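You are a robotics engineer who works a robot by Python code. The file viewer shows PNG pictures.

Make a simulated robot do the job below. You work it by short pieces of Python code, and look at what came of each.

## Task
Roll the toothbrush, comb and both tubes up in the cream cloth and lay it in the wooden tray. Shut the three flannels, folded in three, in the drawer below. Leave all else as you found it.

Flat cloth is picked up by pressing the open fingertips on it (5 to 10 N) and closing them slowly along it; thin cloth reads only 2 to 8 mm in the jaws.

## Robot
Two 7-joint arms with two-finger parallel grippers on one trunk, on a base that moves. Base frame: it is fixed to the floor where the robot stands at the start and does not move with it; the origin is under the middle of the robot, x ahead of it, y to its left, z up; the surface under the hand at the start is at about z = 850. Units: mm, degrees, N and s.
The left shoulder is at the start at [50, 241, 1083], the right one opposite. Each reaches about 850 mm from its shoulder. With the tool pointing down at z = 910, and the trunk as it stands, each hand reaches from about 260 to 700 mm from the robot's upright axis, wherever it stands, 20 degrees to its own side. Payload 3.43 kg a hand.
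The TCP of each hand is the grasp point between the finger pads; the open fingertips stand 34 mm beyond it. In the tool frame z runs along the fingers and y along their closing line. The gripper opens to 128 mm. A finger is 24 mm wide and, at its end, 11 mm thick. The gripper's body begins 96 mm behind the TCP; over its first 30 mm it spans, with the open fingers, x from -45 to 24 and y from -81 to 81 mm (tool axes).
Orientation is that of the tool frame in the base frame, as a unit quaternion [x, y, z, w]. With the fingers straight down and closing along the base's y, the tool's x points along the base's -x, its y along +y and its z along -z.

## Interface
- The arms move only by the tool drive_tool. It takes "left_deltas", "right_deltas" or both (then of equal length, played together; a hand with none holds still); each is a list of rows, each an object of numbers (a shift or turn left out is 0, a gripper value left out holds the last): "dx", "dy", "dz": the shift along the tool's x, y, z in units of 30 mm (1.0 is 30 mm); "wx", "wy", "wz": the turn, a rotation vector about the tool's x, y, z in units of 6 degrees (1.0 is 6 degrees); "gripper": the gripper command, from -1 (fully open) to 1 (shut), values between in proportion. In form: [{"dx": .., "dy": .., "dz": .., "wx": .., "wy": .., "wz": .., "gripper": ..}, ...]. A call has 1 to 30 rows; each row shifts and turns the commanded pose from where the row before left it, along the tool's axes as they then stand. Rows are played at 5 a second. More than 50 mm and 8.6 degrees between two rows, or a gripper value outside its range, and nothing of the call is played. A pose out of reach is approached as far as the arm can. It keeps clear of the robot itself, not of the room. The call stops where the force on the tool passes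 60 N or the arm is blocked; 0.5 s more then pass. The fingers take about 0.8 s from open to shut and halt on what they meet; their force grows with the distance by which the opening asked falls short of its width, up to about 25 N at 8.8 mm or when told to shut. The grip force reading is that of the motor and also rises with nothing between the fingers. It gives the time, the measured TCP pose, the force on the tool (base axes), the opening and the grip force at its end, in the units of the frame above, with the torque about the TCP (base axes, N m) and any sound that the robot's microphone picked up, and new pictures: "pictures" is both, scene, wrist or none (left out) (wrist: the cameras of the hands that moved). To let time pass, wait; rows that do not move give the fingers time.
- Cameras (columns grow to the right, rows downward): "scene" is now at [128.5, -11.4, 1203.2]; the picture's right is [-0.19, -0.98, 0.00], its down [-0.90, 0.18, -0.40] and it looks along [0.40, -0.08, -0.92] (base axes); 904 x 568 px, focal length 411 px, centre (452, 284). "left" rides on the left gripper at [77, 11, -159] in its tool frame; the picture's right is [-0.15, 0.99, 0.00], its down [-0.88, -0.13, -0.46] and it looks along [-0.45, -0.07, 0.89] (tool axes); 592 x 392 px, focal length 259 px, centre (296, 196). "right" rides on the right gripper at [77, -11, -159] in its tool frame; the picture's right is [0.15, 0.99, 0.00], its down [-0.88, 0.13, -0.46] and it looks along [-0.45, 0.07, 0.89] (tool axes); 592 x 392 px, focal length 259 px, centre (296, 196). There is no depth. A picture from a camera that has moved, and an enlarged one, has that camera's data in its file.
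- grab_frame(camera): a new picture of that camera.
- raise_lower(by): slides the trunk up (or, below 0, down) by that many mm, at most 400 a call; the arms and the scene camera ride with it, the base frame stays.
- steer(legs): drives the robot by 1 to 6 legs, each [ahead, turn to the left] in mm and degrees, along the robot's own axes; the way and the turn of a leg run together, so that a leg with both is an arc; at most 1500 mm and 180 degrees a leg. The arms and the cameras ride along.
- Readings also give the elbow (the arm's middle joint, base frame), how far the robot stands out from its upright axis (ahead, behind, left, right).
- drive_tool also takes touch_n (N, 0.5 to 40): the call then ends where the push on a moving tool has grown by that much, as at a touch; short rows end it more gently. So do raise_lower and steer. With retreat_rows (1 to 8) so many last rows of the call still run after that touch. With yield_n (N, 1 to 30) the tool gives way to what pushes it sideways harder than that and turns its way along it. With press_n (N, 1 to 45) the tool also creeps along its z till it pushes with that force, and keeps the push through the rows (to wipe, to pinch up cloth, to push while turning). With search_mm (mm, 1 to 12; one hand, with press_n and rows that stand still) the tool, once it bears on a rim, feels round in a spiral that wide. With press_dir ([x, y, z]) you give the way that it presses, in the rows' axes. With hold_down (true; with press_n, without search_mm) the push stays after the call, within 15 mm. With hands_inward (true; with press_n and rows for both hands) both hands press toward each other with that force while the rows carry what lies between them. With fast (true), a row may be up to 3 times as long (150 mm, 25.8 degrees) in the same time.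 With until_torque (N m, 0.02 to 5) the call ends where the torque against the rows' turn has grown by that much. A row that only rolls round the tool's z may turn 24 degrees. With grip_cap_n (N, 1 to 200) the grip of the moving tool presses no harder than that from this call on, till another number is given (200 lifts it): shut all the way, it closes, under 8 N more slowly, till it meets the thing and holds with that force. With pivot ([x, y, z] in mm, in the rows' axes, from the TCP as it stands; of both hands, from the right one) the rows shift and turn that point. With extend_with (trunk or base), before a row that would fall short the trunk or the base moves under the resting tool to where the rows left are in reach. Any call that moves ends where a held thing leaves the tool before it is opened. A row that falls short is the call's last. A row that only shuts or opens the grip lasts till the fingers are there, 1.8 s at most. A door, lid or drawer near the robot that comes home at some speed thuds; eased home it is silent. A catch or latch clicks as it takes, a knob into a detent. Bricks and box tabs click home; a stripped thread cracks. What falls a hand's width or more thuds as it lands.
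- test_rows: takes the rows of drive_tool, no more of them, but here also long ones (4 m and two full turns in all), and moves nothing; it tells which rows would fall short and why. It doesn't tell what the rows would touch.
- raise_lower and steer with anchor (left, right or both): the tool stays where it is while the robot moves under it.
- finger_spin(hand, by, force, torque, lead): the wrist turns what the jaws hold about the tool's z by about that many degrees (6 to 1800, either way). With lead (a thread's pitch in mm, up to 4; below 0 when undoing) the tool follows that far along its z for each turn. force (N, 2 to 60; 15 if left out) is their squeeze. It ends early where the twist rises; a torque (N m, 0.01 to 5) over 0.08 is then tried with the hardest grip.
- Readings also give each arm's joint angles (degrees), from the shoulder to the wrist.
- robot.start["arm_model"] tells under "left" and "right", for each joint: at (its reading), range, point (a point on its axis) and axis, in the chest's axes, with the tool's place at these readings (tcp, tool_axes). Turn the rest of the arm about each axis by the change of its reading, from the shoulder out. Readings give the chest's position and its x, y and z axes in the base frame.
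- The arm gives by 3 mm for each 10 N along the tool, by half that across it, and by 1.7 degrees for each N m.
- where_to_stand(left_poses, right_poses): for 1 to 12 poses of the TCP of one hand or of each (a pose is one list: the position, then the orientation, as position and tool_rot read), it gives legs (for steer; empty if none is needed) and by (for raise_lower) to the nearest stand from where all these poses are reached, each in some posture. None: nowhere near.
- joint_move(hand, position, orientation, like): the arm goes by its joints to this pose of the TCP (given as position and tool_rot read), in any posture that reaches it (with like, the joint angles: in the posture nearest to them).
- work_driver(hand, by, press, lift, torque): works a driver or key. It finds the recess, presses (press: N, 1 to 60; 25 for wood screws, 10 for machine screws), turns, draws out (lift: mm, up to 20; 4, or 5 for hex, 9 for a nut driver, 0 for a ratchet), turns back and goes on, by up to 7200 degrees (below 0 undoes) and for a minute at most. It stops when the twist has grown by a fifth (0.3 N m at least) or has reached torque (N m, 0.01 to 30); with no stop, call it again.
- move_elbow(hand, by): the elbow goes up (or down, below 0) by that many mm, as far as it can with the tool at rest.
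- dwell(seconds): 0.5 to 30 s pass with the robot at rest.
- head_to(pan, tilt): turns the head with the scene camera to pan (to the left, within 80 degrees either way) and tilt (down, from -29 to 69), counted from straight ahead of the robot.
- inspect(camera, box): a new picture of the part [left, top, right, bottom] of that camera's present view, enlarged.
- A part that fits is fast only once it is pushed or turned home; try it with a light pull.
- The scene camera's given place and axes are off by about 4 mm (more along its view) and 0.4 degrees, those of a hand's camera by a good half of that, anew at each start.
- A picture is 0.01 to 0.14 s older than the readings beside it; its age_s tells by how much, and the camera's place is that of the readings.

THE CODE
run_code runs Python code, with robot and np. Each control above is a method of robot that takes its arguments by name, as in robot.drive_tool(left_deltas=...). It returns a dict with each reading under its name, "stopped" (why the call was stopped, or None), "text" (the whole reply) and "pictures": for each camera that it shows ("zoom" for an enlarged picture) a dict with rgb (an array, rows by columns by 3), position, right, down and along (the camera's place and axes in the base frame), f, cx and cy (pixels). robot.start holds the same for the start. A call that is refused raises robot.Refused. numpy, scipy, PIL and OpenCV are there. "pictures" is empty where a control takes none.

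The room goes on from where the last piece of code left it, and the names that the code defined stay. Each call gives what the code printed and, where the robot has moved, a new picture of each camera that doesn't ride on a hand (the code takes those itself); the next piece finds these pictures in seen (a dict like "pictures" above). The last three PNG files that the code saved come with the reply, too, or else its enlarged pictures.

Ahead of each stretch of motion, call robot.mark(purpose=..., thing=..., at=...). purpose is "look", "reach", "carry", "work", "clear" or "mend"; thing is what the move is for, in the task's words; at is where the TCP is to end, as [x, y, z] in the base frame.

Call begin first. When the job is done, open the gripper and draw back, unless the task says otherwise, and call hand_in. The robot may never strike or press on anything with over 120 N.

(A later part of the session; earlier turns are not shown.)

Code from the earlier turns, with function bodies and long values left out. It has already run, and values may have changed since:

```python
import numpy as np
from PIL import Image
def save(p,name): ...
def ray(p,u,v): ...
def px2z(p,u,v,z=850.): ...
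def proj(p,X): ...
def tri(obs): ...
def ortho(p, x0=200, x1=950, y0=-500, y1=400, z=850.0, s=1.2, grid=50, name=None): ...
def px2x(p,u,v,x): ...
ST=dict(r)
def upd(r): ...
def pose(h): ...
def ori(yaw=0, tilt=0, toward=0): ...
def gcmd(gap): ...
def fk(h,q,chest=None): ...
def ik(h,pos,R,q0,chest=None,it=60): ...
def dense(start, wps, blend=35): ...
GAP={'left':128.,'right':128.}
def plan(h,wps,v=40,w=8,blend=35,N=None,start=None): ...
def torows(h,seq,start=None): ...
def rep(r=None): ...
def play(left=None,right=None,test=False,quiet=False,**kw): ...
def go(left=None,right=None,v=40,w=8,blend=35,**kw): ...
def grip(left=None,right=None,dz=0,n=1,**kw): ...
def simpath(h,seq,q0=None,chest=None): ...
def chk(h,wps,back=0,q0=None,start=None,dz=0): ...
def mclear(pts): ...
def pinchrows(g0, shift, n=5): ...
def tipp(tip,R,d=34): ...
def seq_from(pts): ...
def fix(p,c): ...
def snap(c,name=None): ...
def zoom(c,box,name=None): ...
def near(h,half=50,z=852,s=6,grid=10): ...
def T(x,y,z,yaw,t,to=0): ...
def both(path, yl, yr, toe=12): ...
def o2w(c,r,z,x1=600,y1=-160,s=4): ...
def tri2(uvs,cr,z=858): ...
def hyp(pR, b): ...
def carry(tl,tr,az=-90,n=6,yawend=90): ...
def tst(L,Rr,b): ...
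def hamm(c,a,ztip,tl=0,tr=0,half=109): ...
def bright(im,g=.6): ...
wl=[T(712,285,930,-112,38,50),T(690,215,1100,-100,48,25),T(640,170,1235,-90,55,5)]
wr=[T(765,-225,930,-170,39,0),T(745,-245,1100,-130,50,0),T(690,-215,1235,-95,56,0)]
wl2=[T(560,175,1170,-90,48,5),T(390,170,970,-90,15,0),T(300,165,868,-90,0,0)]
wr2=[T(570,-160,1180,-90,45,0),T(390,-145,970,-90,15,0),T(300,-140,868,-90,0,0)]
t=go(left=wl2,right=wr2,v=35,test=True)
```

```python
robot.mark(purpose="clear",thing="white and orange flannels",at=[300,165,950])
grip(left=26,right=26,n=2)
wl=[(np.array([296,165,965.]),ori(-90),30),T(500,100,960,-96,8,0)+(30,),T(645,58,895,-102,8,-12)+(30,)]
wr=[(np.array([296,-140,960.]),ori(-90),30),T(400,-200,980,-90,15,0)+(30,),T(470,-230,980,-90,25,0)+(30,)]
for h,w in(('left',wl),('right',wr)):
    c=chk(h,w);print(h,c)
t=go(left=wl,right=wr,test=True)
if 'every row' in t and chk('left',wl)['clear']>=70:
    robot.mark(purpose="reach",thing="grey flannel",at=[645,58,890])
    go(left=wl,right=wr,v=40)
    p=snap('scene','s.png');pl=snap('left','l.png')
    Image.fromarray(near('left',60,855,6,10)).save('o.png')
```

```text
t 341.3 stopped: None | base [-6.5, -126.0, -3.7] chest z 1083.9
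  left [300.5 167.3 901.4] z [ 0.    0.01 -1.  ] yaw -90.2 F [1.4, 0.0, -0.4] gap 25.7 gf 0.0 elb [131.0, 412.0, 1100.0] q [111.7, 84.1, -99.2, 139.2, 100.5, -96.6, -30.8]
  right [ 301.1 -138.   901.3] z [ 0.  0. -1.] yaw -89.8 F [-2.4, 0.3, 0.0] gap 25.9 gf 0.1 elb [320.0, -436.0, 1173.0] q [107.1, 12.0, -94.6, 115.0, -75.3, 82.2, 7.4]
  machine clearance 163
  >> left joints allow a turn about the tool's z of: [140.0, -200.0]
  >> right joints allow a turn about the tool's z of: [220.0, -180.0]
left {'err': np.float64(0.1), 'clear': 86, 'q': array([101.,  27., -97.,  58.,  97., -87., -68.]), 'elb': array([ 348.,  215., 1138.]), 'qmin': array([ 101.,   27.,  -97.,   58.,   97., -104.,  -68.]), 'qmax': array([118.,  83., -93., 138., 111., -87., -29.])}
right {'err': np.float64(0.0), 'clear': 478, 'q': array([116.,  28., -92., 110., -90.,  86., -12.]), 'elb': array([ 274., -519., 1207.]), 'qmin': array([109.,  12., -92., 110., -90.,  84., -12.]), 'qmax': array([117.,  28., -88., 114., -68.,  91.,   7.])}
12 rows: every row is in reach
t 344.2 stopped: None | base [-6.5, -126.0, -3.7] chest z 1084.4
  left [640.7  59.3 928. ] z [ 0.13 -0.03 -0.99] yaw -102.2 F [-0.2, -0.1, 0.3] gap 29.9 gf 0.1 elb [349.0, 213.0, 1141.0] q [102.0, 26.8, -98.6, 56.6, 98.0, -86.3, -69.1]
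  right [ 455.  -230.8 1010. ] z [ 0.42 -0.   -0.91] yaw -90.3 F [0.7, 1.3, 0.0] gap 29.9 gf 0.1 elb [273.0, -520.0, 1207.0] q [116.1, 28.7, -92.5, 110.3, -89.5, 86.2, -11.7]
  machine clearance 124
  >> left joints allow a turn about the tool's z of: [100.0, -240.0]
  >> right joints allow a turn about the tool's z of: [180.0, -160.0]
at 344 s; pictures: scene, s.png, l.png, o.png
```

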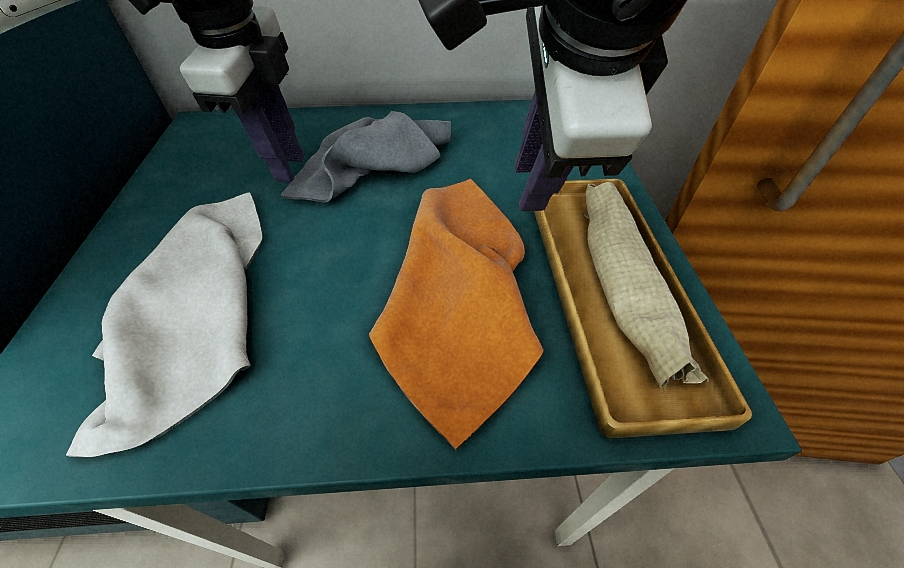

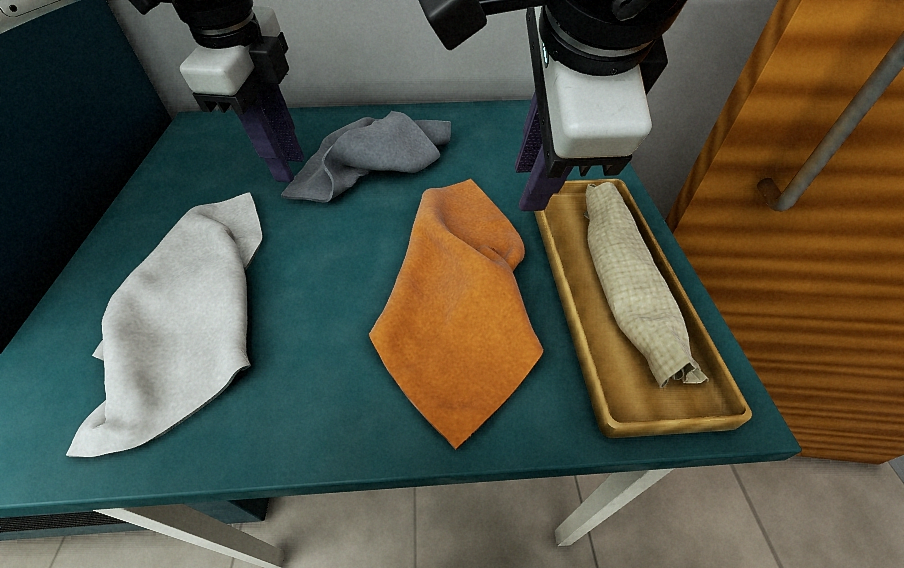

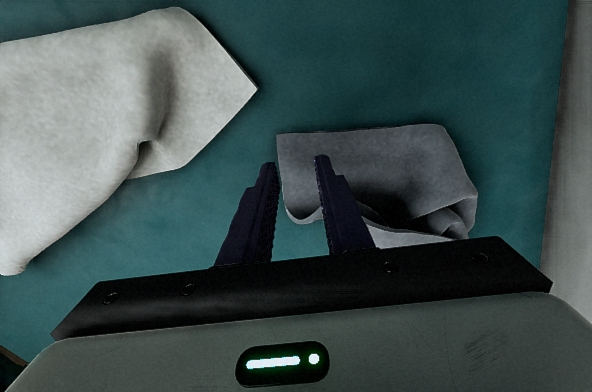

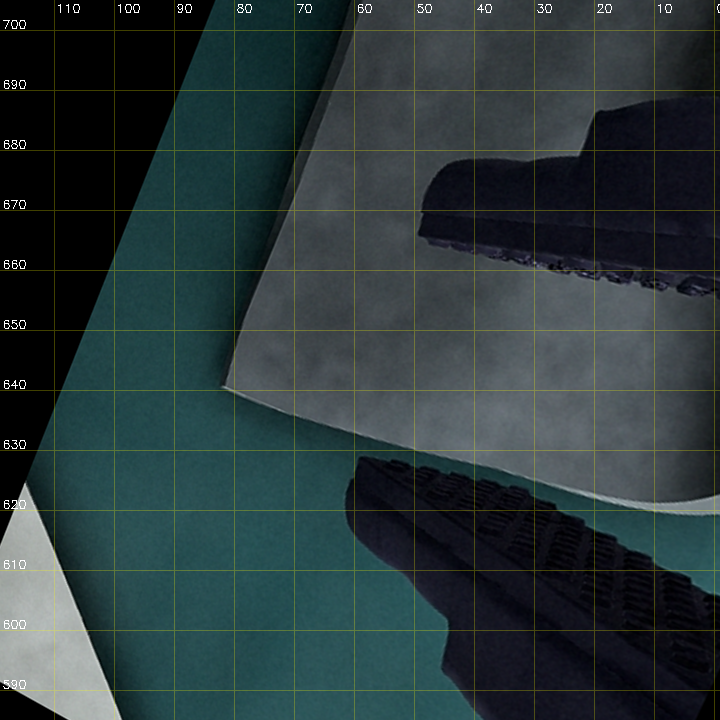

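```python
wl=[T(654,59,872,-106,3,-16)+(30,),T(655,59,858,-106,3,-16)+(30,)]
print(chk('left',wl))
t=go(left=wl,v=20,blend=6,test=True)
if 'every row' in t:
    go(left=wl,v=20,blend=6)
    robot.mark(purpose="work",thing="grey flannel",at=[654,59,887])
    r=upd(robot.drive_tool(left_deltas=[{}]*3+pinchrows(30,0,4),press_n=7));rep(r);GAP['left']=0
    zl=zoom('left',[176,85,416,245]);Image.fromarray(bright(zl['rgb'])).save('w.png')
```

```text
{'err': np.float64(0.1), 'clear': 137, 'q': array([ 98.,  20., -99.,  42.,  99., -88., -80.]), 'elb': array([ 363.,  176., 1120.]), 'qmin': array([ 98.,  20., -99.,  42.,  99., -89., -80.]), 'qmax': array([101.,  24., -99.,  51.,  99., -87., -74.])}
3 rows: every row is in reach
t 345.4 stopped: None | base [-6.5, -126.0, -3.7] chest z 1084.4
  left [653.   58.6 892.7] z [ 0.05 -0.02 -1.  ] yaw -105.7 F [0.7, 0.3, -0.3] gap 29.9 gf 0.1 elb [362.0, 178.0, 1119.0] q [97.3, 20.2, -98.3, 43.2, 98.2, -87.8, -79.3]
  right [ 455.2 -231.3 1010.1] z [ 0.42 -0.   -0.91] yaw -90.3 F [-0.1, 1.7, -0.5] gap 29.9 gf 0.1 elb [273.0, -520.0, 1207.0] q [116.1, 28.7, -92.5, 110.3, -89.5, 86.2, -11.7]
  machine clearance 155
  >> left joints allow a turn about the tool's z of: [90.0, -250.0]
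t 352.5 stopped: None | base [-6.5, -126.0, -3.7] chest z 1084.4
  left [654.4  58.2 887.5] z [ 0.06 -0.02 -1.  ] yaw -105.9 F [-0.7, 0.8, 6.7] gap 5.8 gf 3.9 elb [363.0, 176.0, 1116.0] q [96.6, 19.8, -97.9, 42.4, 97.8, -87.4, -79.9]
  right [ 454.5 -231.4 1010.5] z [ 0.42  0.   -0.91] yaw -90.3 F [0.4, 1.0, -0.1] gap 29.9 gf 0.0 elb [273.0, -520.0, 1207.0] q [116.1, 28.7, -92.5, 110.3, -89.5, 86.2, -11.7]
  machine clearance 158
  >> left joints allow a turn about the tool's z of: [90.0, -250.0]
at 353 s; pictures: scene, w.png
```

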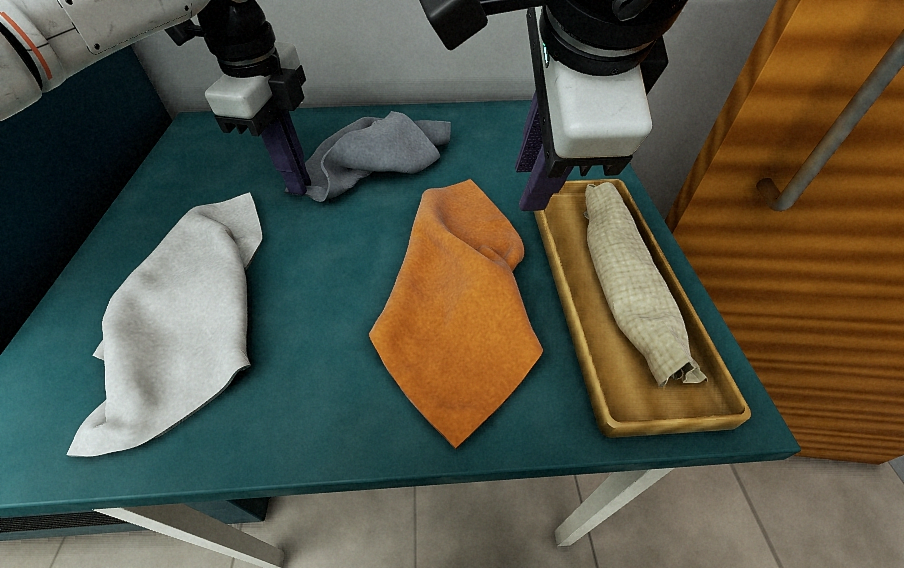

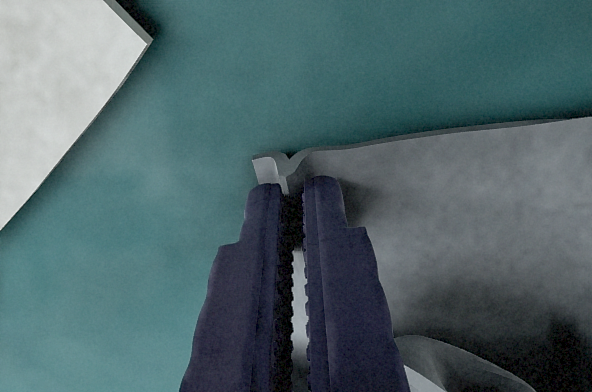

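```python
wl=[T(660,50,920,-104,10,-10),T(670,20,1080,-98,35,0),T(620,60,1225,-92,52,0),T(550,90,1240,-90,50,0)]
print(chk('left',wl))
t=go(left=wl,test=True)
if 'every row' in t and chk('left',wl)['clear']>=70:
    robot.mark(purpose="carry",thing="grey flannel",at=[524,90,1262])
    go(left=wl,v=35)
    p=snap('scene','s.png');pl=snap('left','l.png')
```

```text
{'err': np.float64(0.3), 'clear': 120, 'q': array([138.,  48., -88.,  97.,  87., -93., -38.]), 'elb': array([ 224.,  314., 1252.]), 'qmin': array([ 99.,  22., -98.,  47.,  81., -93., -77.]), 'qmax': array([138.,  48., -88.,  97.,  97., -82., -38.])}
13 rows: every row is in reach
t 355.9 stopped: None | base [-6.5, -126.0, -3.7] chest z 1084.3
  left [ 524.2   90.6 1257.2] z [ 0.76  0.   -0.65] yaw -90.2 F [-0.1, -0.3, -3.3] gap 5.2 gf 3.3 elb [227.0, 315.0, 1248.0] q [136.8, 47.8, -87.1, 97.8, 86.2, -93.3, -37.7]
  right [ 455.  -231.2 1010.1] z [ 0.42 -0.   -0.91] yaw -90.3 F [-0.1, 1.8, 0.9] gap 29.9 gf 0.1 elb [273.0, -520.0, 1207.0] q [116.1, 28.7, -92.5, 110.3, -89.5, 86.3, -11.7]
  machine clearance 146
  >> left joints allow a turn about the tool's z of: [130.0, -210.0]
at 358 s; pictures: scene, s.png, l.png
```

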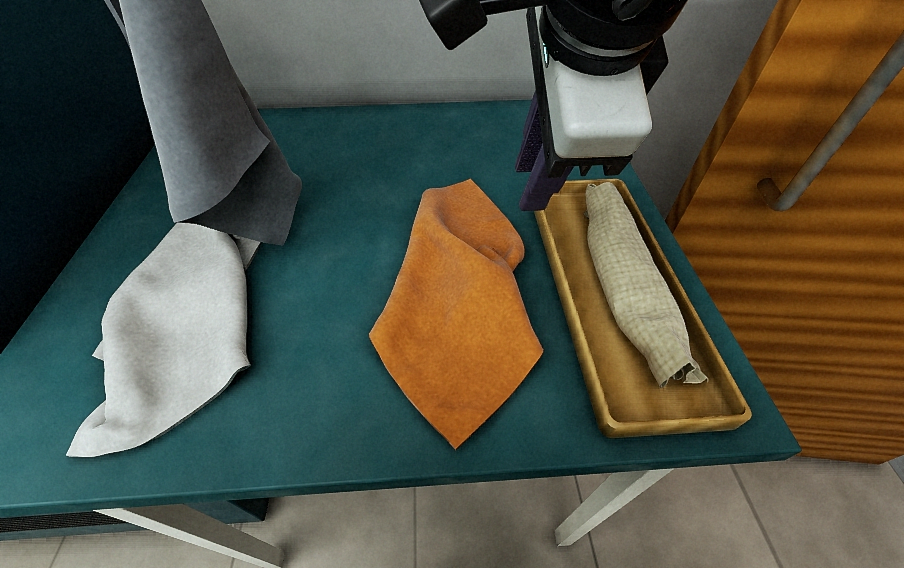

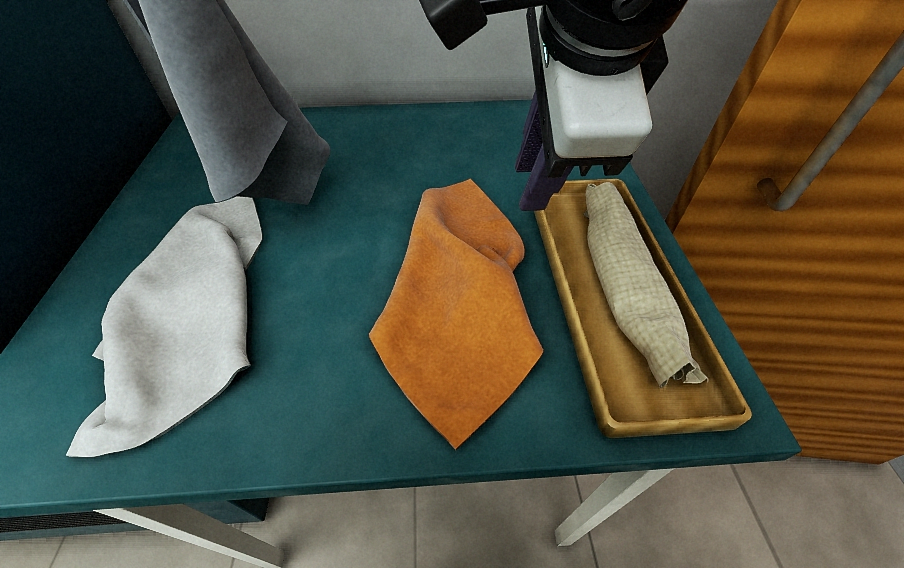

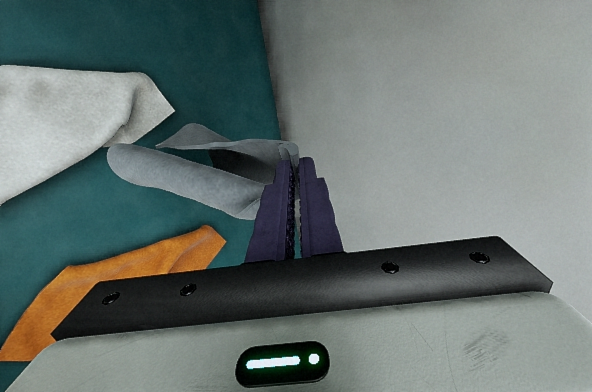

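```python
robot.mark(purpose="reach",thing="drawer handle",at=[230,-90,785])
r=upd(robot.steer(legs=[[-160,-13],[-155,16.7]]));rep(r)
p=snap('scene','s.png');pr=snap('right','r.png');zh2=zoom('scene',[380,200,540,300],'z.png')
```

```text
t 360.8 stopped: None | base [-312.1, -76.5, -0.0] chest z 1084.3
  left [ 201.2  174.5 1257.1] z [ 0.76  0.05 -0.65] yaw -86.5 F [1.2, 0.5, -2.7] gap 5.2 gf 3.6 elb [-109.0, 380.0, 1248.0] q [136.7, 47.7, -87.0, 97.7, 86.2, -93.4, -37.8]
  right [ 152.1 -151.  1010.5] z [ 0.42  0.03 -0.91] yaw -86.7 F [-0.9, -0.9, -0.1] gap 29.9 gf 0.0 elb [-11.0, -451.0, 1207.0] q [116.1, 28.8, -92.5, 110.3, -89.5, 86.3, -11.7]
  machine clearance 399
at 363 s; pictures: scene, s.png, r.png, z.png
```

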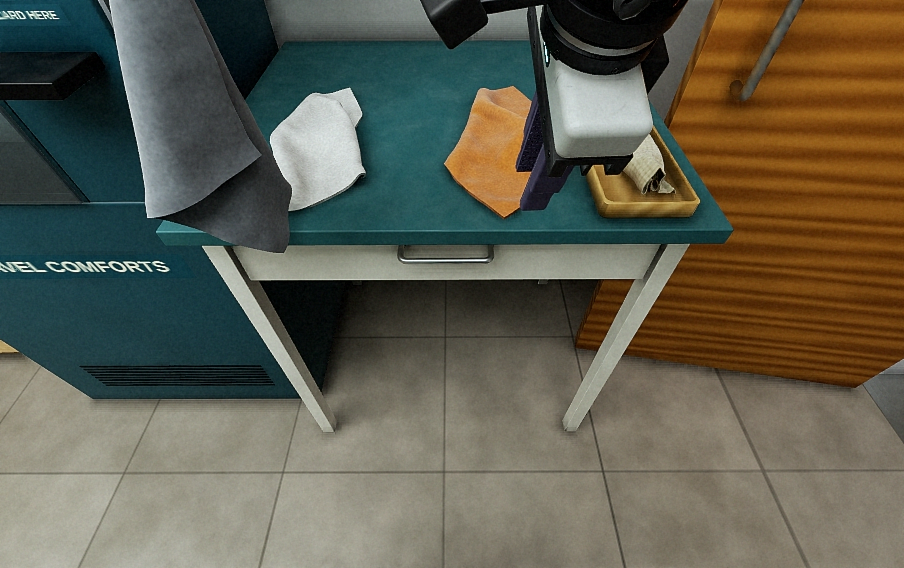

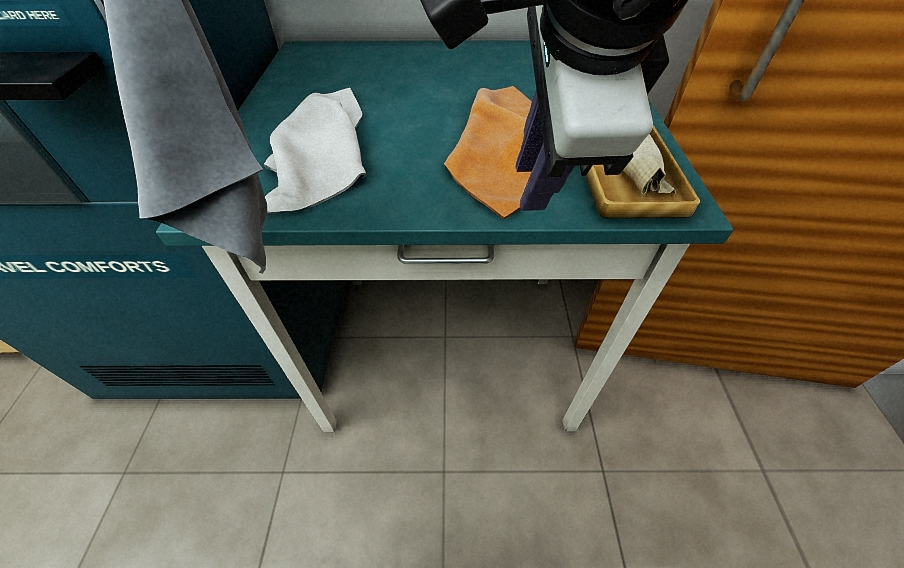

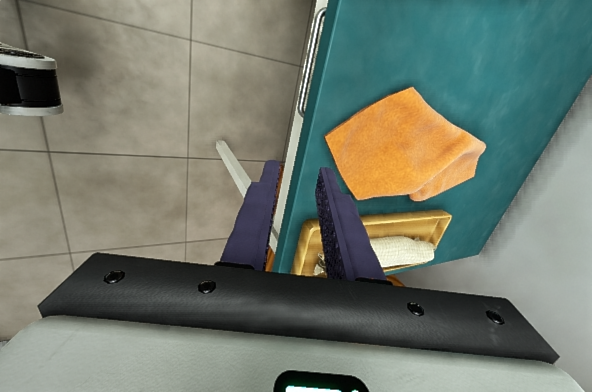

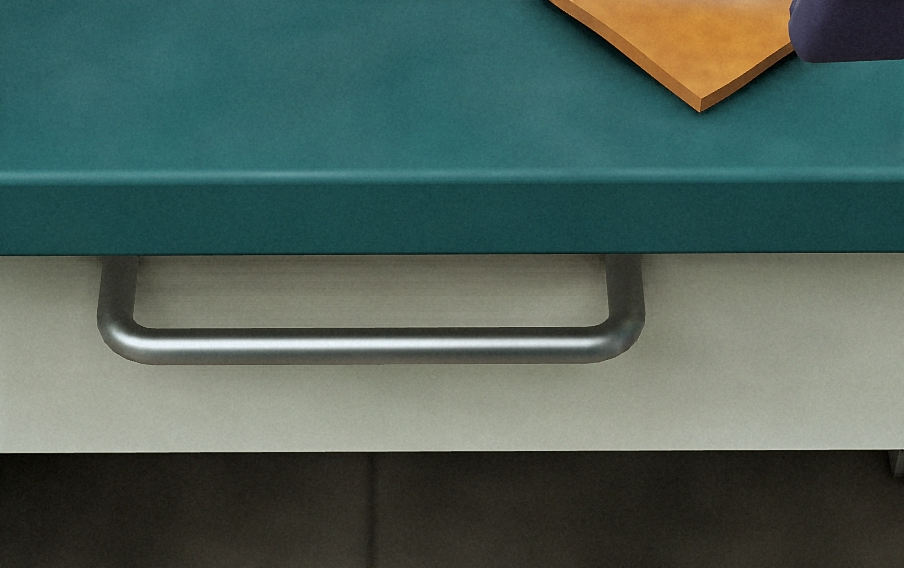

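```python
zr=zoom('right',[240,0,390,130],'r.png')
print('edge top',px2z(zh2,450,178,850).round(1))
e=px2z(zh2,450,178,850)
print('edge low',px2x(zh2,450,254,e[0]).round(1))
for x in (240,250,260): print(x,px2x(zh2,370,346,x).round(1),px2x(zh2,122,335,x).round(1),px2x(zh2,622,335,x).round(1))
for x in (275,285,295): print('face',x,px2x(zh2,370,452,x).round(1),px2x(zh2,121,256,x).round(1))
```

```text
edge top [242.  -84.5 850. ]
edge low [242.  -84.9 825. ]
240 [240.  -65.  794.4] [240.   -2.5 798.6] [ 240.  -128.7  798.3]
250 [250.  -64.8 783.7] [250.   -0.8 788. ] [ 250.  -130.   787.7]
260 [260.  -64.6 773.1] [260.    1.  777.5] [ 260.  -131.4  777.1]
face 275 [275.  -63.7 712.2] [275.    1.1 791.9]
face 285 [285.  -63.5 700.5] [285.    2.8 782.1]
face 295 [295.  -63.3 688.8] [295.    4.5 772.2]
at 366 s; pictures: r.png
```

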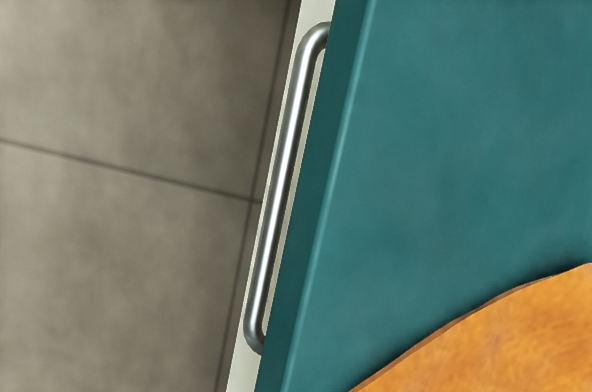

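```python
def online(pa,u,v,pb,a,b,xs=np.arange(200,330,.25)):
    a=np.array(a,float);b=np.array(b,float);n=np.array([b[1]-a[1],a[0]-b[0]]);n/=np.linalg.norm(n)
    P=[px2x(pa,u,v,x) for x in xs];d=[abs((np.array(proj(pb,q))[:2]-a)@n) for q in P]
    return P[int(np.argmin(d))].round(1)
print('bar',online(zh2,370,346,zr,(303,70),(257,305)))
print('drawer bottom',online(zh2,370,452,zr,(300,0),(225,392)))
print('table low',online(zh2,370,254,zr,(338,0),(255,392)),'top',online(zh2,370,178,zr,(372,0),(281,392)))
```

```text
bar [265.5 -64.5 767.2]
drawer bottom [297.8 -63.2 685.6]
table low [246.  -65.3 821. ] top [245.  -65.6 847.2]
at 366 s; pictures: none, as the robot has not moved
```

```python
BAR=np.array([264.,-85,768])
def hb(x,tilt,deep=14,y=-85,z=768):
    R=ori(-90,tilt,0);return (np.array([x,y,z])+R.apply([0,0,deep-34]),R)
wr=[T(190,-110,860,-90,50,0)+(30,),hb(264,70,-45)+(30,),hb(264,70,-12)+(30,)]
pull=[hb(264,70),hb(200,66),hb(100,45),hb(-36,18)]
print(chk('right',wr+pull))
t=go(right=wr+pull,test=True)
if 'every row' in t:
    go(right=wr,v=35,blend=25)
    zr=zoom('right',[176,85,416,245],'r.png');z=zoom('scene',[380,200,540,300],'z.png')
```

```text
{'err': np.float64(0.3), 'clear': 560, 'q': array([  91.,    5., -107.,  132., -115.,   88.,   39.]), 'elb': array([  47., -328., 1084.]), 'qmin': array([  90.,   -2., -135.,  100., -164.,   81.,   -5.]), 'qmax': array([115.,  28., -95., 132., -97.,  94.,  47.])}
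16 rows: every row is in reach
t 371.0 stopped: None | base [-312.5, -76.5, -0.0] chest z 1080.0
  left [ 200.3  174.9 1257.7] z [ 0.76  0.05 -0.65] yaw -86.4 F [0.3, 1.0, -3.1] gap 5.2 gf 3.9 elb [-109.0, 378.0, 1245.0] q [136.7, 47.3, -86.4, 96.8, 86.2, -93.9, -38.3]
  right [220.3 -84.6 784.5] z [ 0.94 -0.   -0.35] yaw -90.5 F [-0.2, -1.5, -0.9] gap 29.9 gf 0.1 elb [45.0, -293.0, 1077.0] q [92.1, -2.1, -134.8, 102.9, -163.1, 88.1, 47.1]
  machine clearance 400
  >> right joints allow a turn about the tool's z of: [120.0, -230.0]
at 371 s; pictures: scene, r.png, z.png
```

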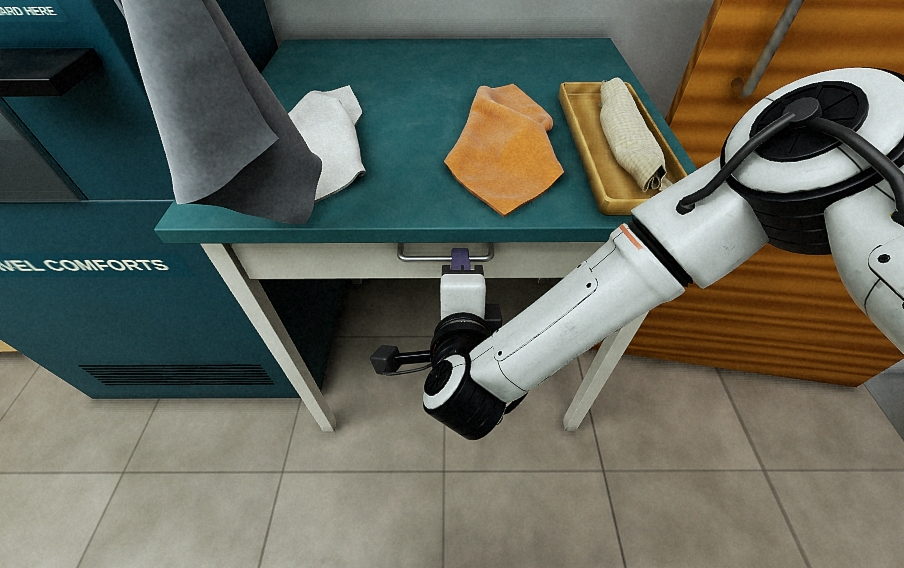

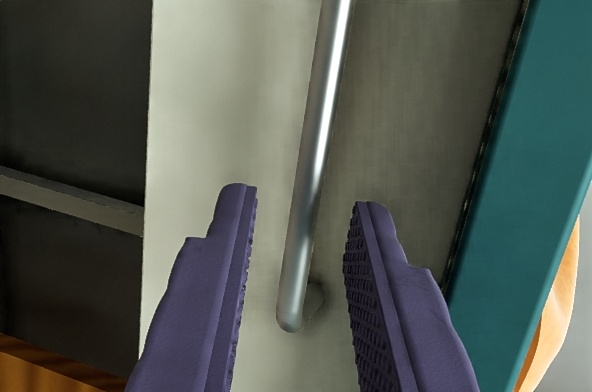

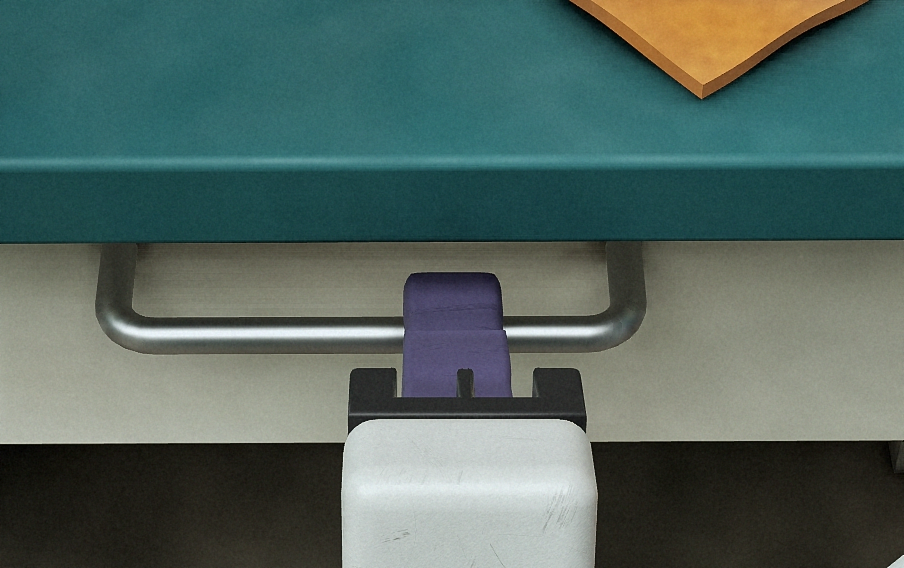

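```python
b=online(z,300,335,zr,(335,0),(292,300));print(b)
bx,bz=b[0],b[2]
if abs(bx-264)<7 and abs(bz-768)<6:
    go(right=[hb(bx,70,15,z=bz)+(30,)],v=15,quiet=True)
    robot.mark(purpose="work",thing="drawer",at=[100,-85,782])
    r=grip(right=0,n=2)
    if 6<ST['right_finger_gap']<15:
        go(right=[hb(bx-70,68,15,z=bz),hb(bx-160,50,15,z=bz)],v=16,w=4,yield_n=8)
    p=snap('scene','s.png')
```

```text
[265.2 -45.8 767.5]
t 373.8 stopped: None | base [-312.5, -76.5, -0.0] chest z 1078.1
  left [ 200.2  174.8 1257.4] z [ 0.76  0.05 -0.65] yaw -86.4 F [0.5, 0.7, -3.5] gap 5.2 gf 3.8 elb [-109.0, 377.0, 1243.0] q [136.8, 47.1, -86.3, 96.4, 86.2, -94.0, -38.5]
  right [248.2 -84.5 775.5] z [ 0.94 -0.   -0.34] yaw -89.4 F [-1.6, 0.0, 2.4] gap 9.7 gf 25.2 elb [45.0, -289.0, 1073.0] q [91.8, -3.0, -136.6, 96.9, -163.3, 83.2, 46.9]
  machine clearance 400
  >> right joints allow a turn about the tool's z of: [120.0, -230.0]
t 376.8 stopped: None | base [-312.5, -76.5, -0.0] chest z 1078.1
  left [ 201.1  175.3 1256.8] z [ 0.76  0.05 -0.65] yaw -86.4 F [0.7, 0.5, -2.1] gap 5.2 gf 3.3 elb [-109.0, 378.0, 1243.0] q [136.8, 47.1, -86.3, 96.4, 86.2, -94.0, -38.5]
  right [ 98.4 -84.7 782.1] z [ 0.78 -0.   -0.63] yaw -89.8 F [12.7, 3.5, 6.0] gap 9.7 gf 25.3 elb [46.0, -306.0, 1086.0] q [93.5, 0.7, -124.0, 122.5, -146.4, 94.2, 44.7]
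  machine clearance 399
  >> right joints allow a turn about the tool's z of: [150.0, -80.0]
at 377 s; pictures: scene, s.png
```

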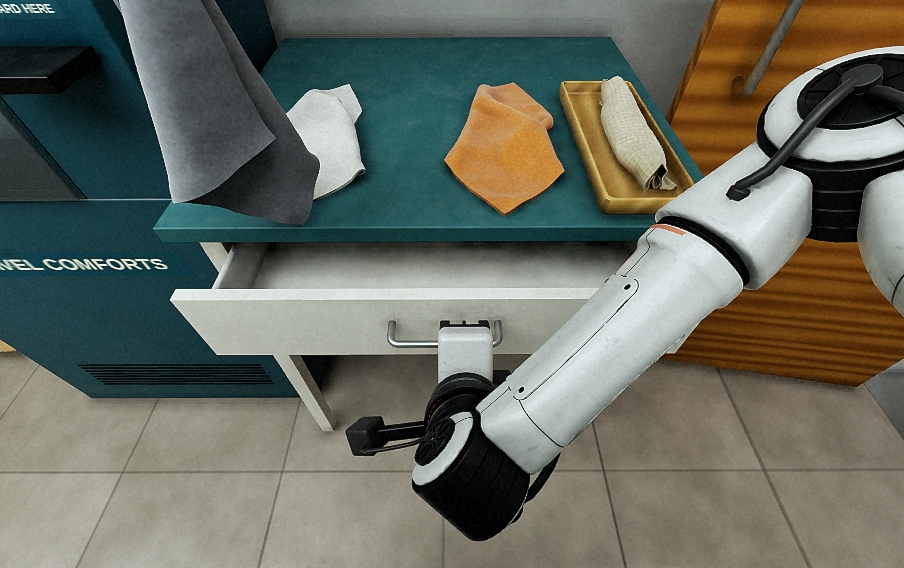

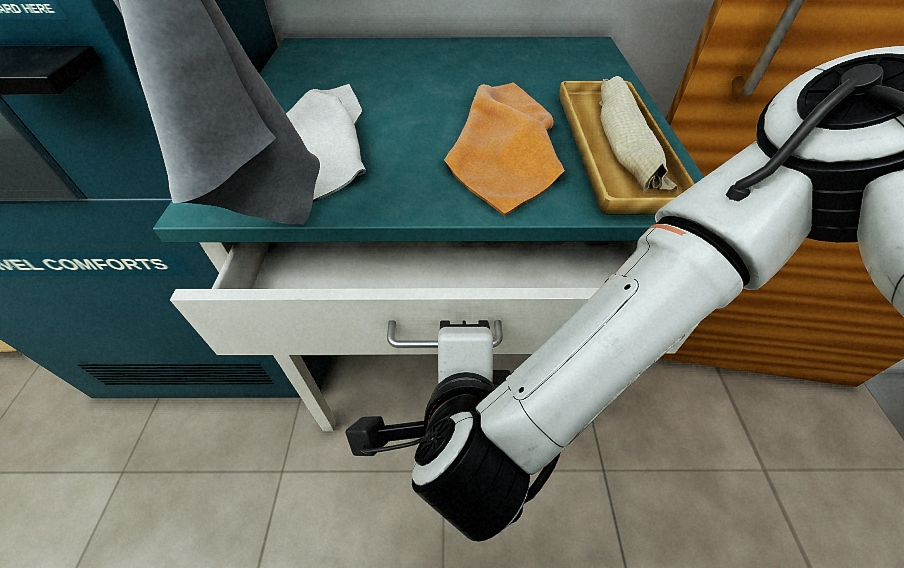

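```python
robot.mark(purpose="work",thing="drawer",at=[-42,-85,786])
w=[hb(30,34,15,z=bz),hb(-38,22,15,z=bz)]
t=go(right=w,v=16,w=4,test=True)
if 'every row' in t:
    go(right=w,v=16,w=4,yield_n=8,touch_n=18)
    p=snap('scene','s.png');pr=snap('right','r.png')
```

```text
10 rows: right hand would fall short: row 9, 10 (row 9: the arm would meet the robot's body; short by 10.0 mm and 2.0 degrees; the last pose is in reach with the trunk moved by 50.0 mm; with extend_with the robot looks for a place from which the rows are in reach)
at 377 s; pictures: scene
```

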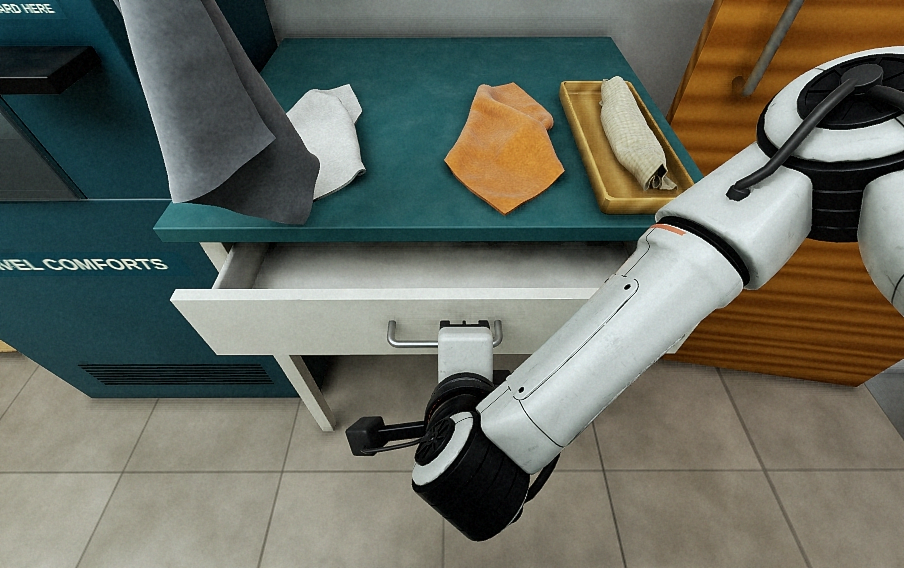

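```python
w=[hb(30,28,15,z=bz),hb(-38,11,15,z=bz)]
t=go(right=w,v=16,w=4,test=True)
if 'every row' in t:
    go(right=w,v=16,w=4,yield_n=8,touch_n=18)
    p=snap('scene','s.png');pr=snap('right','r.png')
```

```text
12 rows: every row is in reach
t 382.9 stopped: None | base [-312.5, -76.5, -0.0] chest z 1078.0
  left [ 201.5  174.8 1256.8] z [ 0.76  0.05 -0.65] yaw -86.4 F [0.9, 1.0, -2.7] gap 5.2 gf 3.3 elb [-109.0, 377.0, 1243.0] q [136.8, 47.1, -86.3, 96.4, 86.2, -94.0, -38.5]
  right [-42.4 -84.5 793.1] z [ 0.14 -0.01 -0.99] yaw -89.6 F [12.8, -0.9, -1.7] gap 9.7 gf 25.0 elb [44.0, -353.0, 1079.0] q [90.9, 10.0, -101.5, 127.4, -103.0, 84.7, 28.2]
  machine clearance 399
  >> right joints allow a turn about the tool's z of: [150.0, -200.0]
at 383 s; pictures: scene, s.png, r.png
```

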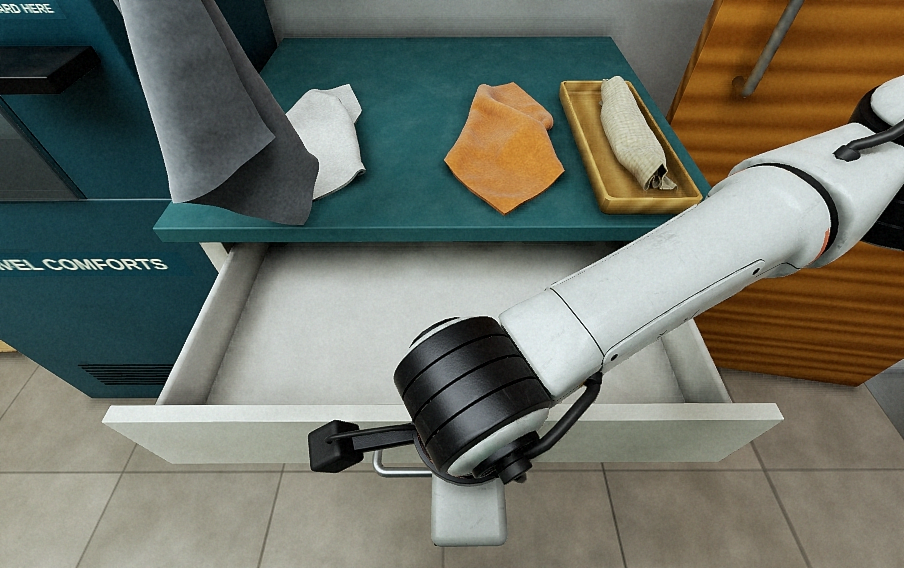

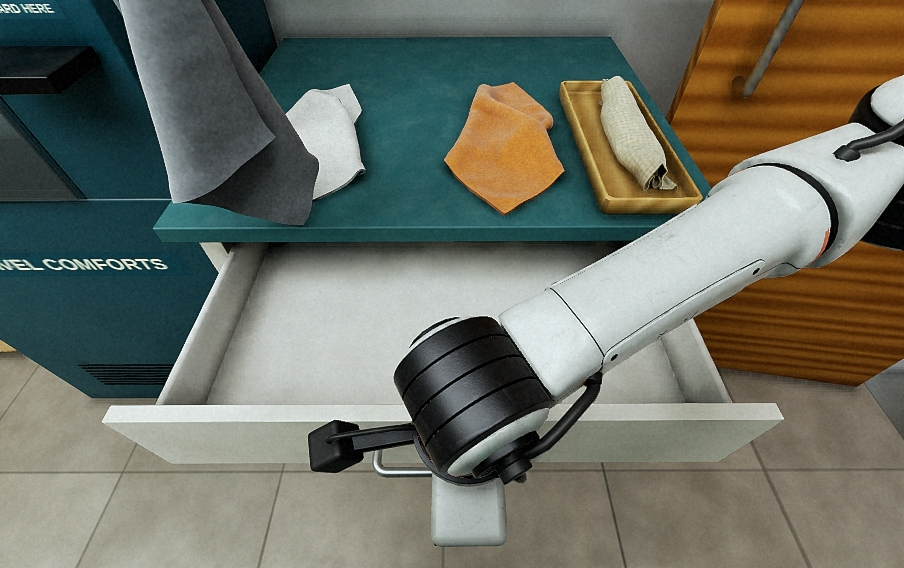

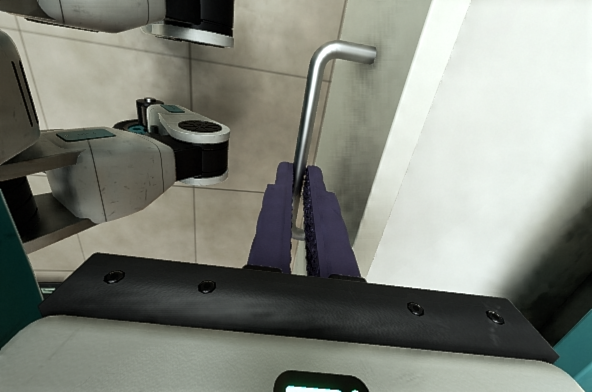

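```python
print('front top inner',px2z(p,300,404,820).round(),'outer',px2z(p,300,422,820).round())
for zz in (800,810): print(zz,'wall top',px2z(p,166,403,zz).round(),px2z(p,240,243,zz).round(),px2z(p,722,402,zz).round())
for zz in (695,705,715): print(zz,'floor',px2z(p,207,403,zz).round(),px2z(p,268,243,zz).round(),px2z(p,683,402,zz).round())
robot.mark(purpose="clear",thing="drawer handle",at=[-45,-85,880])
grip(right=20,n=1)
pR,RR=pose('right')
wr=[(pR+RR.apply([0,0,-85]),RR,22),T(60,-120,930,-90,35,70)+(36,),T(140,-90,1000,-90,80,85)+(40,)]
wl=[T(190,130,1238,-88,50,0),T(170,100,1240,-90,50,0)]
print(chk('right',wr),chk('left',wl))
t=go(left=wl,right=wr,test=True)
if 'every row' in t:
    robot.mark(purpose="reach",thing="grey flannel, second corner",at=[137,-123,1006])
    go(left=wl,right=wr,v=35,blend=25)
    upd(robot.head_to(pan=10,tilt=32))
    p=snap('scene','s.png');pl=snap('left','l.png');pr=snap('right','r.png')
```

```text
front top inner [ 12.  80. 820.] outer [ -7.  76. 820.]
800 wall top [ 22. 231. 800.] [265. 232. 800.] [  22. -362.  800.]
810 wall top [ 18. 224. 810.] [255. 225. 810.] [  17. -356.  810.]
695 floor [ 68. 253. 695.] [372. 259. 695.] [  68. -383.  695.]
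705 floor [ 64. 247. 705.] [362. 252. 705.] [  64. -377.  705.]
715 floor [ 60. 241. 715.] [352. 246. 715.] [  59. -371.  715.]
t 384.6 stopped: None | base [-312.5, -76.5, -0.0] chest z 1078.0
  left [ 200.4  174.9 1257.3] z [ 0.76  0.05 -0.65] yaw -86.4 F [0.6, 0.1, -3.0] gap 5.2 gf 3.9 elb [-109.0, 377.0, 1243.0] q [136.8, 47.1, -86.3, 96.4, 86.2, -94.0, -38.5]
  right [-42.3 -84.5 793.1] z [ 0.14 -0.01 -0.99] yaw -89.6 F [-0.7, -0.6, -0.3] gap 19.8 gf 0.1 elb [44.0, -353.0, 1079.0] q [91.0, 10.0, -101.6, 127.4, -103.1, 84.5, 28.1]
  machine clearance 400
  >> right joints allow a turn about the tool's z of: [150.0, -200.0]
{'err': np.float64(0.1), 'clear': 620, 'q': array([ 58.,  54., -56., 110., -45.,  43., -64.]), 'elb': array([ -94., -561.,  985.]), 'qmin': array([ 58.,  10., -98., 110., -99.,  43., -64.]), 'qmax': array([ 99.,  59., -56., 135., -45.,  89.,  29.])} {'err': np.float64(0.0), 'clear': 415, 'q': array([140.,  41., -83., 103.,  92., -97., -28.]), 'elb': array([-108.,  354., 1269.]), 'qmin': array([137.,  41., -86.,  98.,  87., -97., -36.]), 'qmax': array([140.,  47., -83., 103.,  92., -95., -28.])}
14 rows: every row is in reach
t 387.9 stopped: None | base [-312.5, -76.5, -0.0] chest z 1078.0
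  left [ 144.6  100.1 1262. ] z [ 0.76 -0.   -0.65] yaw -89.8 F [1.3, 2.2, -2.7] gap 5.2 gf 3.9 elb [-107.0, 354.0, 1269.0] q [140.3, 41.4, -82.8, 103.1, 92.1, -97.2, -27.9]
  right [ 135.6 -125.1 1002.3] z [ 0.09  0.98 -0.17] yaw -94.4 F [-0.3, 0.6, -0.5] gap 40.9 gf 0.1 elb [-97.0, -561.0, 981.0] q [56.4, 54.4, -54.4, 109.9, -45.0, 43.3, -63.2]
  machine clearance 466
  >> left joints allow a turn about the tool's z of: [140.0, -200.0]
  >> right joints allow a turn about the tool's z of: [300.0, -120.0]
at 390 s; pictures: scene, s.png, l.png, r.png
```

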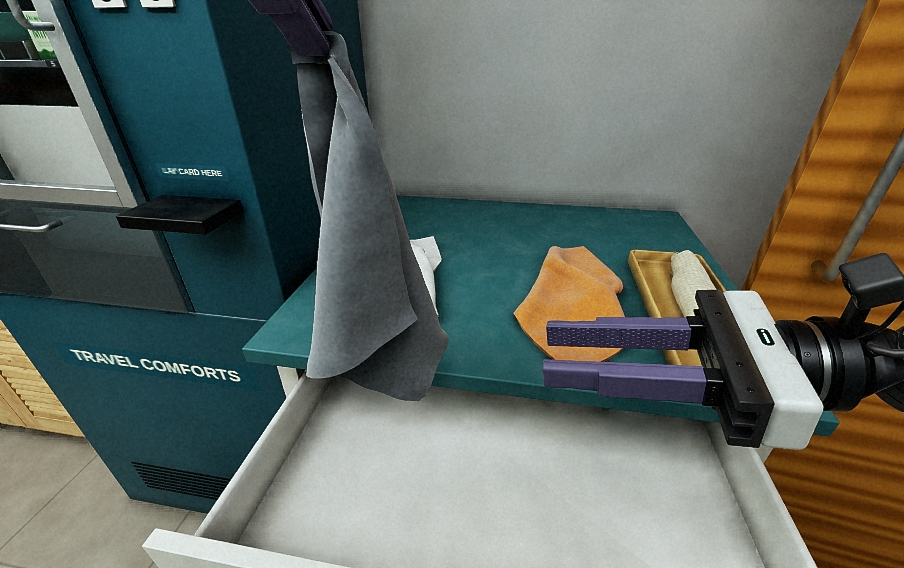

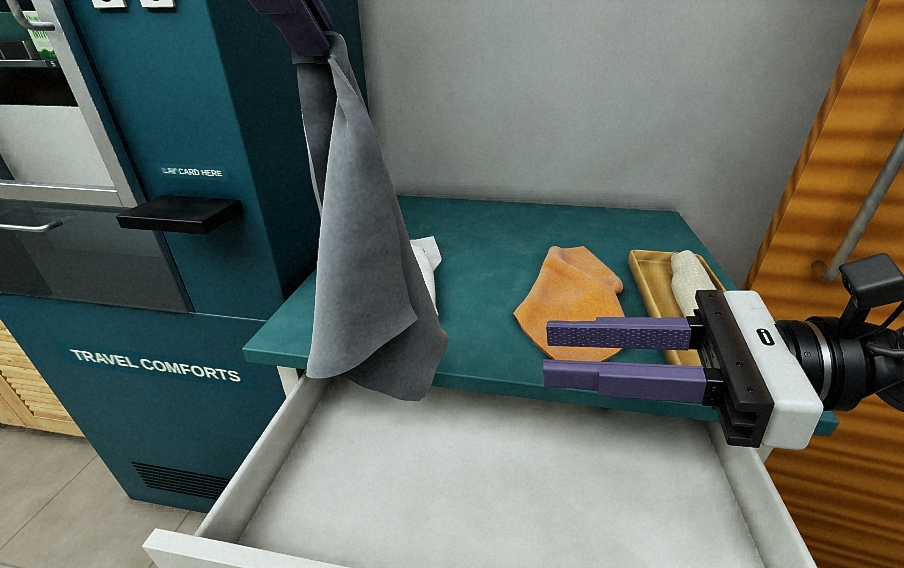

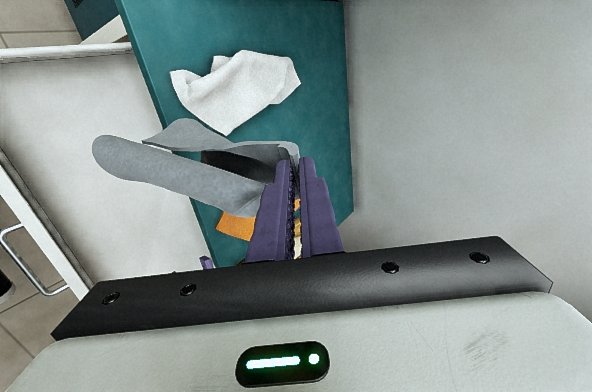

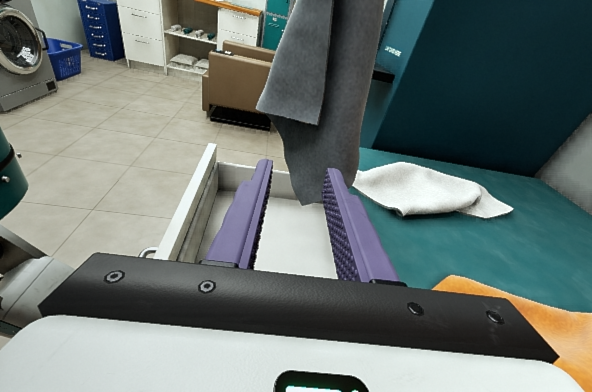

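```python
zs=zoom('scene',[270,20,510,410],'zs.png');zr=zoom('right',[220,0,420,210],'zr.png');zl=zoom('left',[80,100,330,250],'zl.png')
print(tri([(p,417,317),(pr,318,125)]))
print('bottom',tri([(p,421,399),(pr,302,204)]))
```

```text
(array([170.78,  34.5 , 994.91]), [array([0.1, 1.6]), array([ 1. , -0.9])])
bottom (array([179.42,  37.54, 867.39]), [array([0.2, 0.9]), array([ 0.5, -0.4])])
at 390 s; pictures: zs.png, zr.png, zl.png
```

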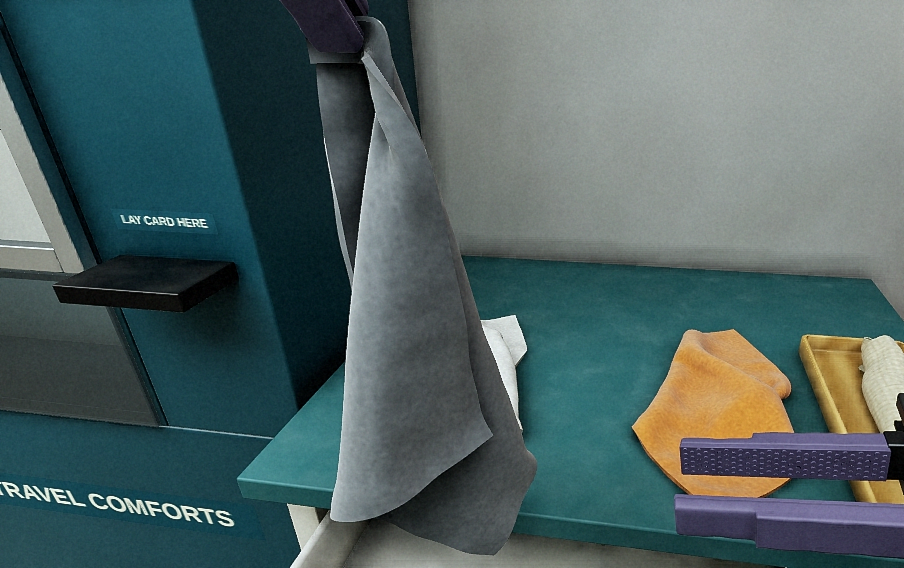

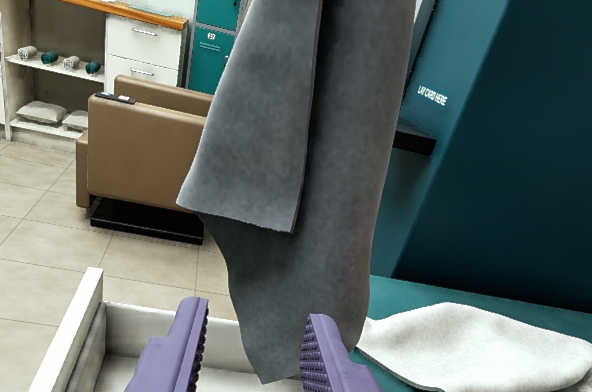

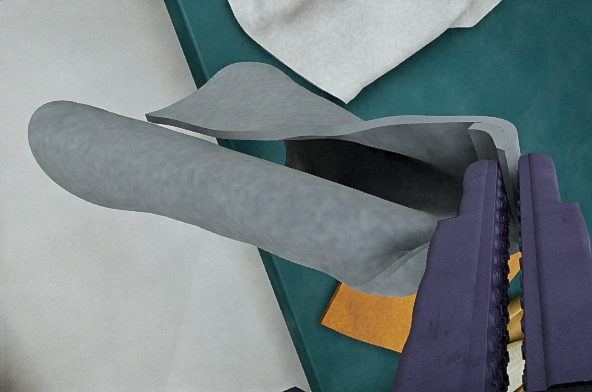

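```python
C=tri([(zs,493,435),(zr,293,233)]);print(C);C=C[0]
xs=np.arange(80,260,.25)
s1=online(zs,450,466,zr,(293,233),(205,213),xs);s2=online(zs,410,497,zr,(293,233),(205,213),xs)
t1=online(zs,478,375,zr,(298,200),(315,80),xs);t2=online(zs,466,290,zr,(306,140),(322,0),xs)
print(s1,s2,t1,t2)
e2=(s1-C)/np.linalg.norm(s1-C);e1=(t1-C)/np.linalg.norm(t1-C);n=np.cross(e1,e2);print(e1.round(2),e2.round(2),n.round(2),np.degrees(np.arctan2(e2[1],e2[0])))
print('edge length',np.linalg.norm(C-np.array([170,100,1240])))
# body behind the flap
for uv in [(520,440),(537,465)]: print(online(zs,*uv,zr,(345,200),(365,200),xs))
```

```text
(array([170.33,  33.29, 994.7 ]), [array([0. , 0.7]), array([ 0.6, -0.5])])
[142.8  56.4 986.9] [115.2  74.8 981.3] [ 164.8   39.5 1046.5] [ 155.    40.3 1109.1]
[-0.11  0.12  0.99] [-0.75  0.63 -0.21] [-0.65 -0.76  0.02] 139.98546242273406
edge length 254.21341042228147
[ 137.8    7.  1018.8]
[ 115.    -7.9 1019.6]
at 390 s; pictures: none, as the robot has not moved
```

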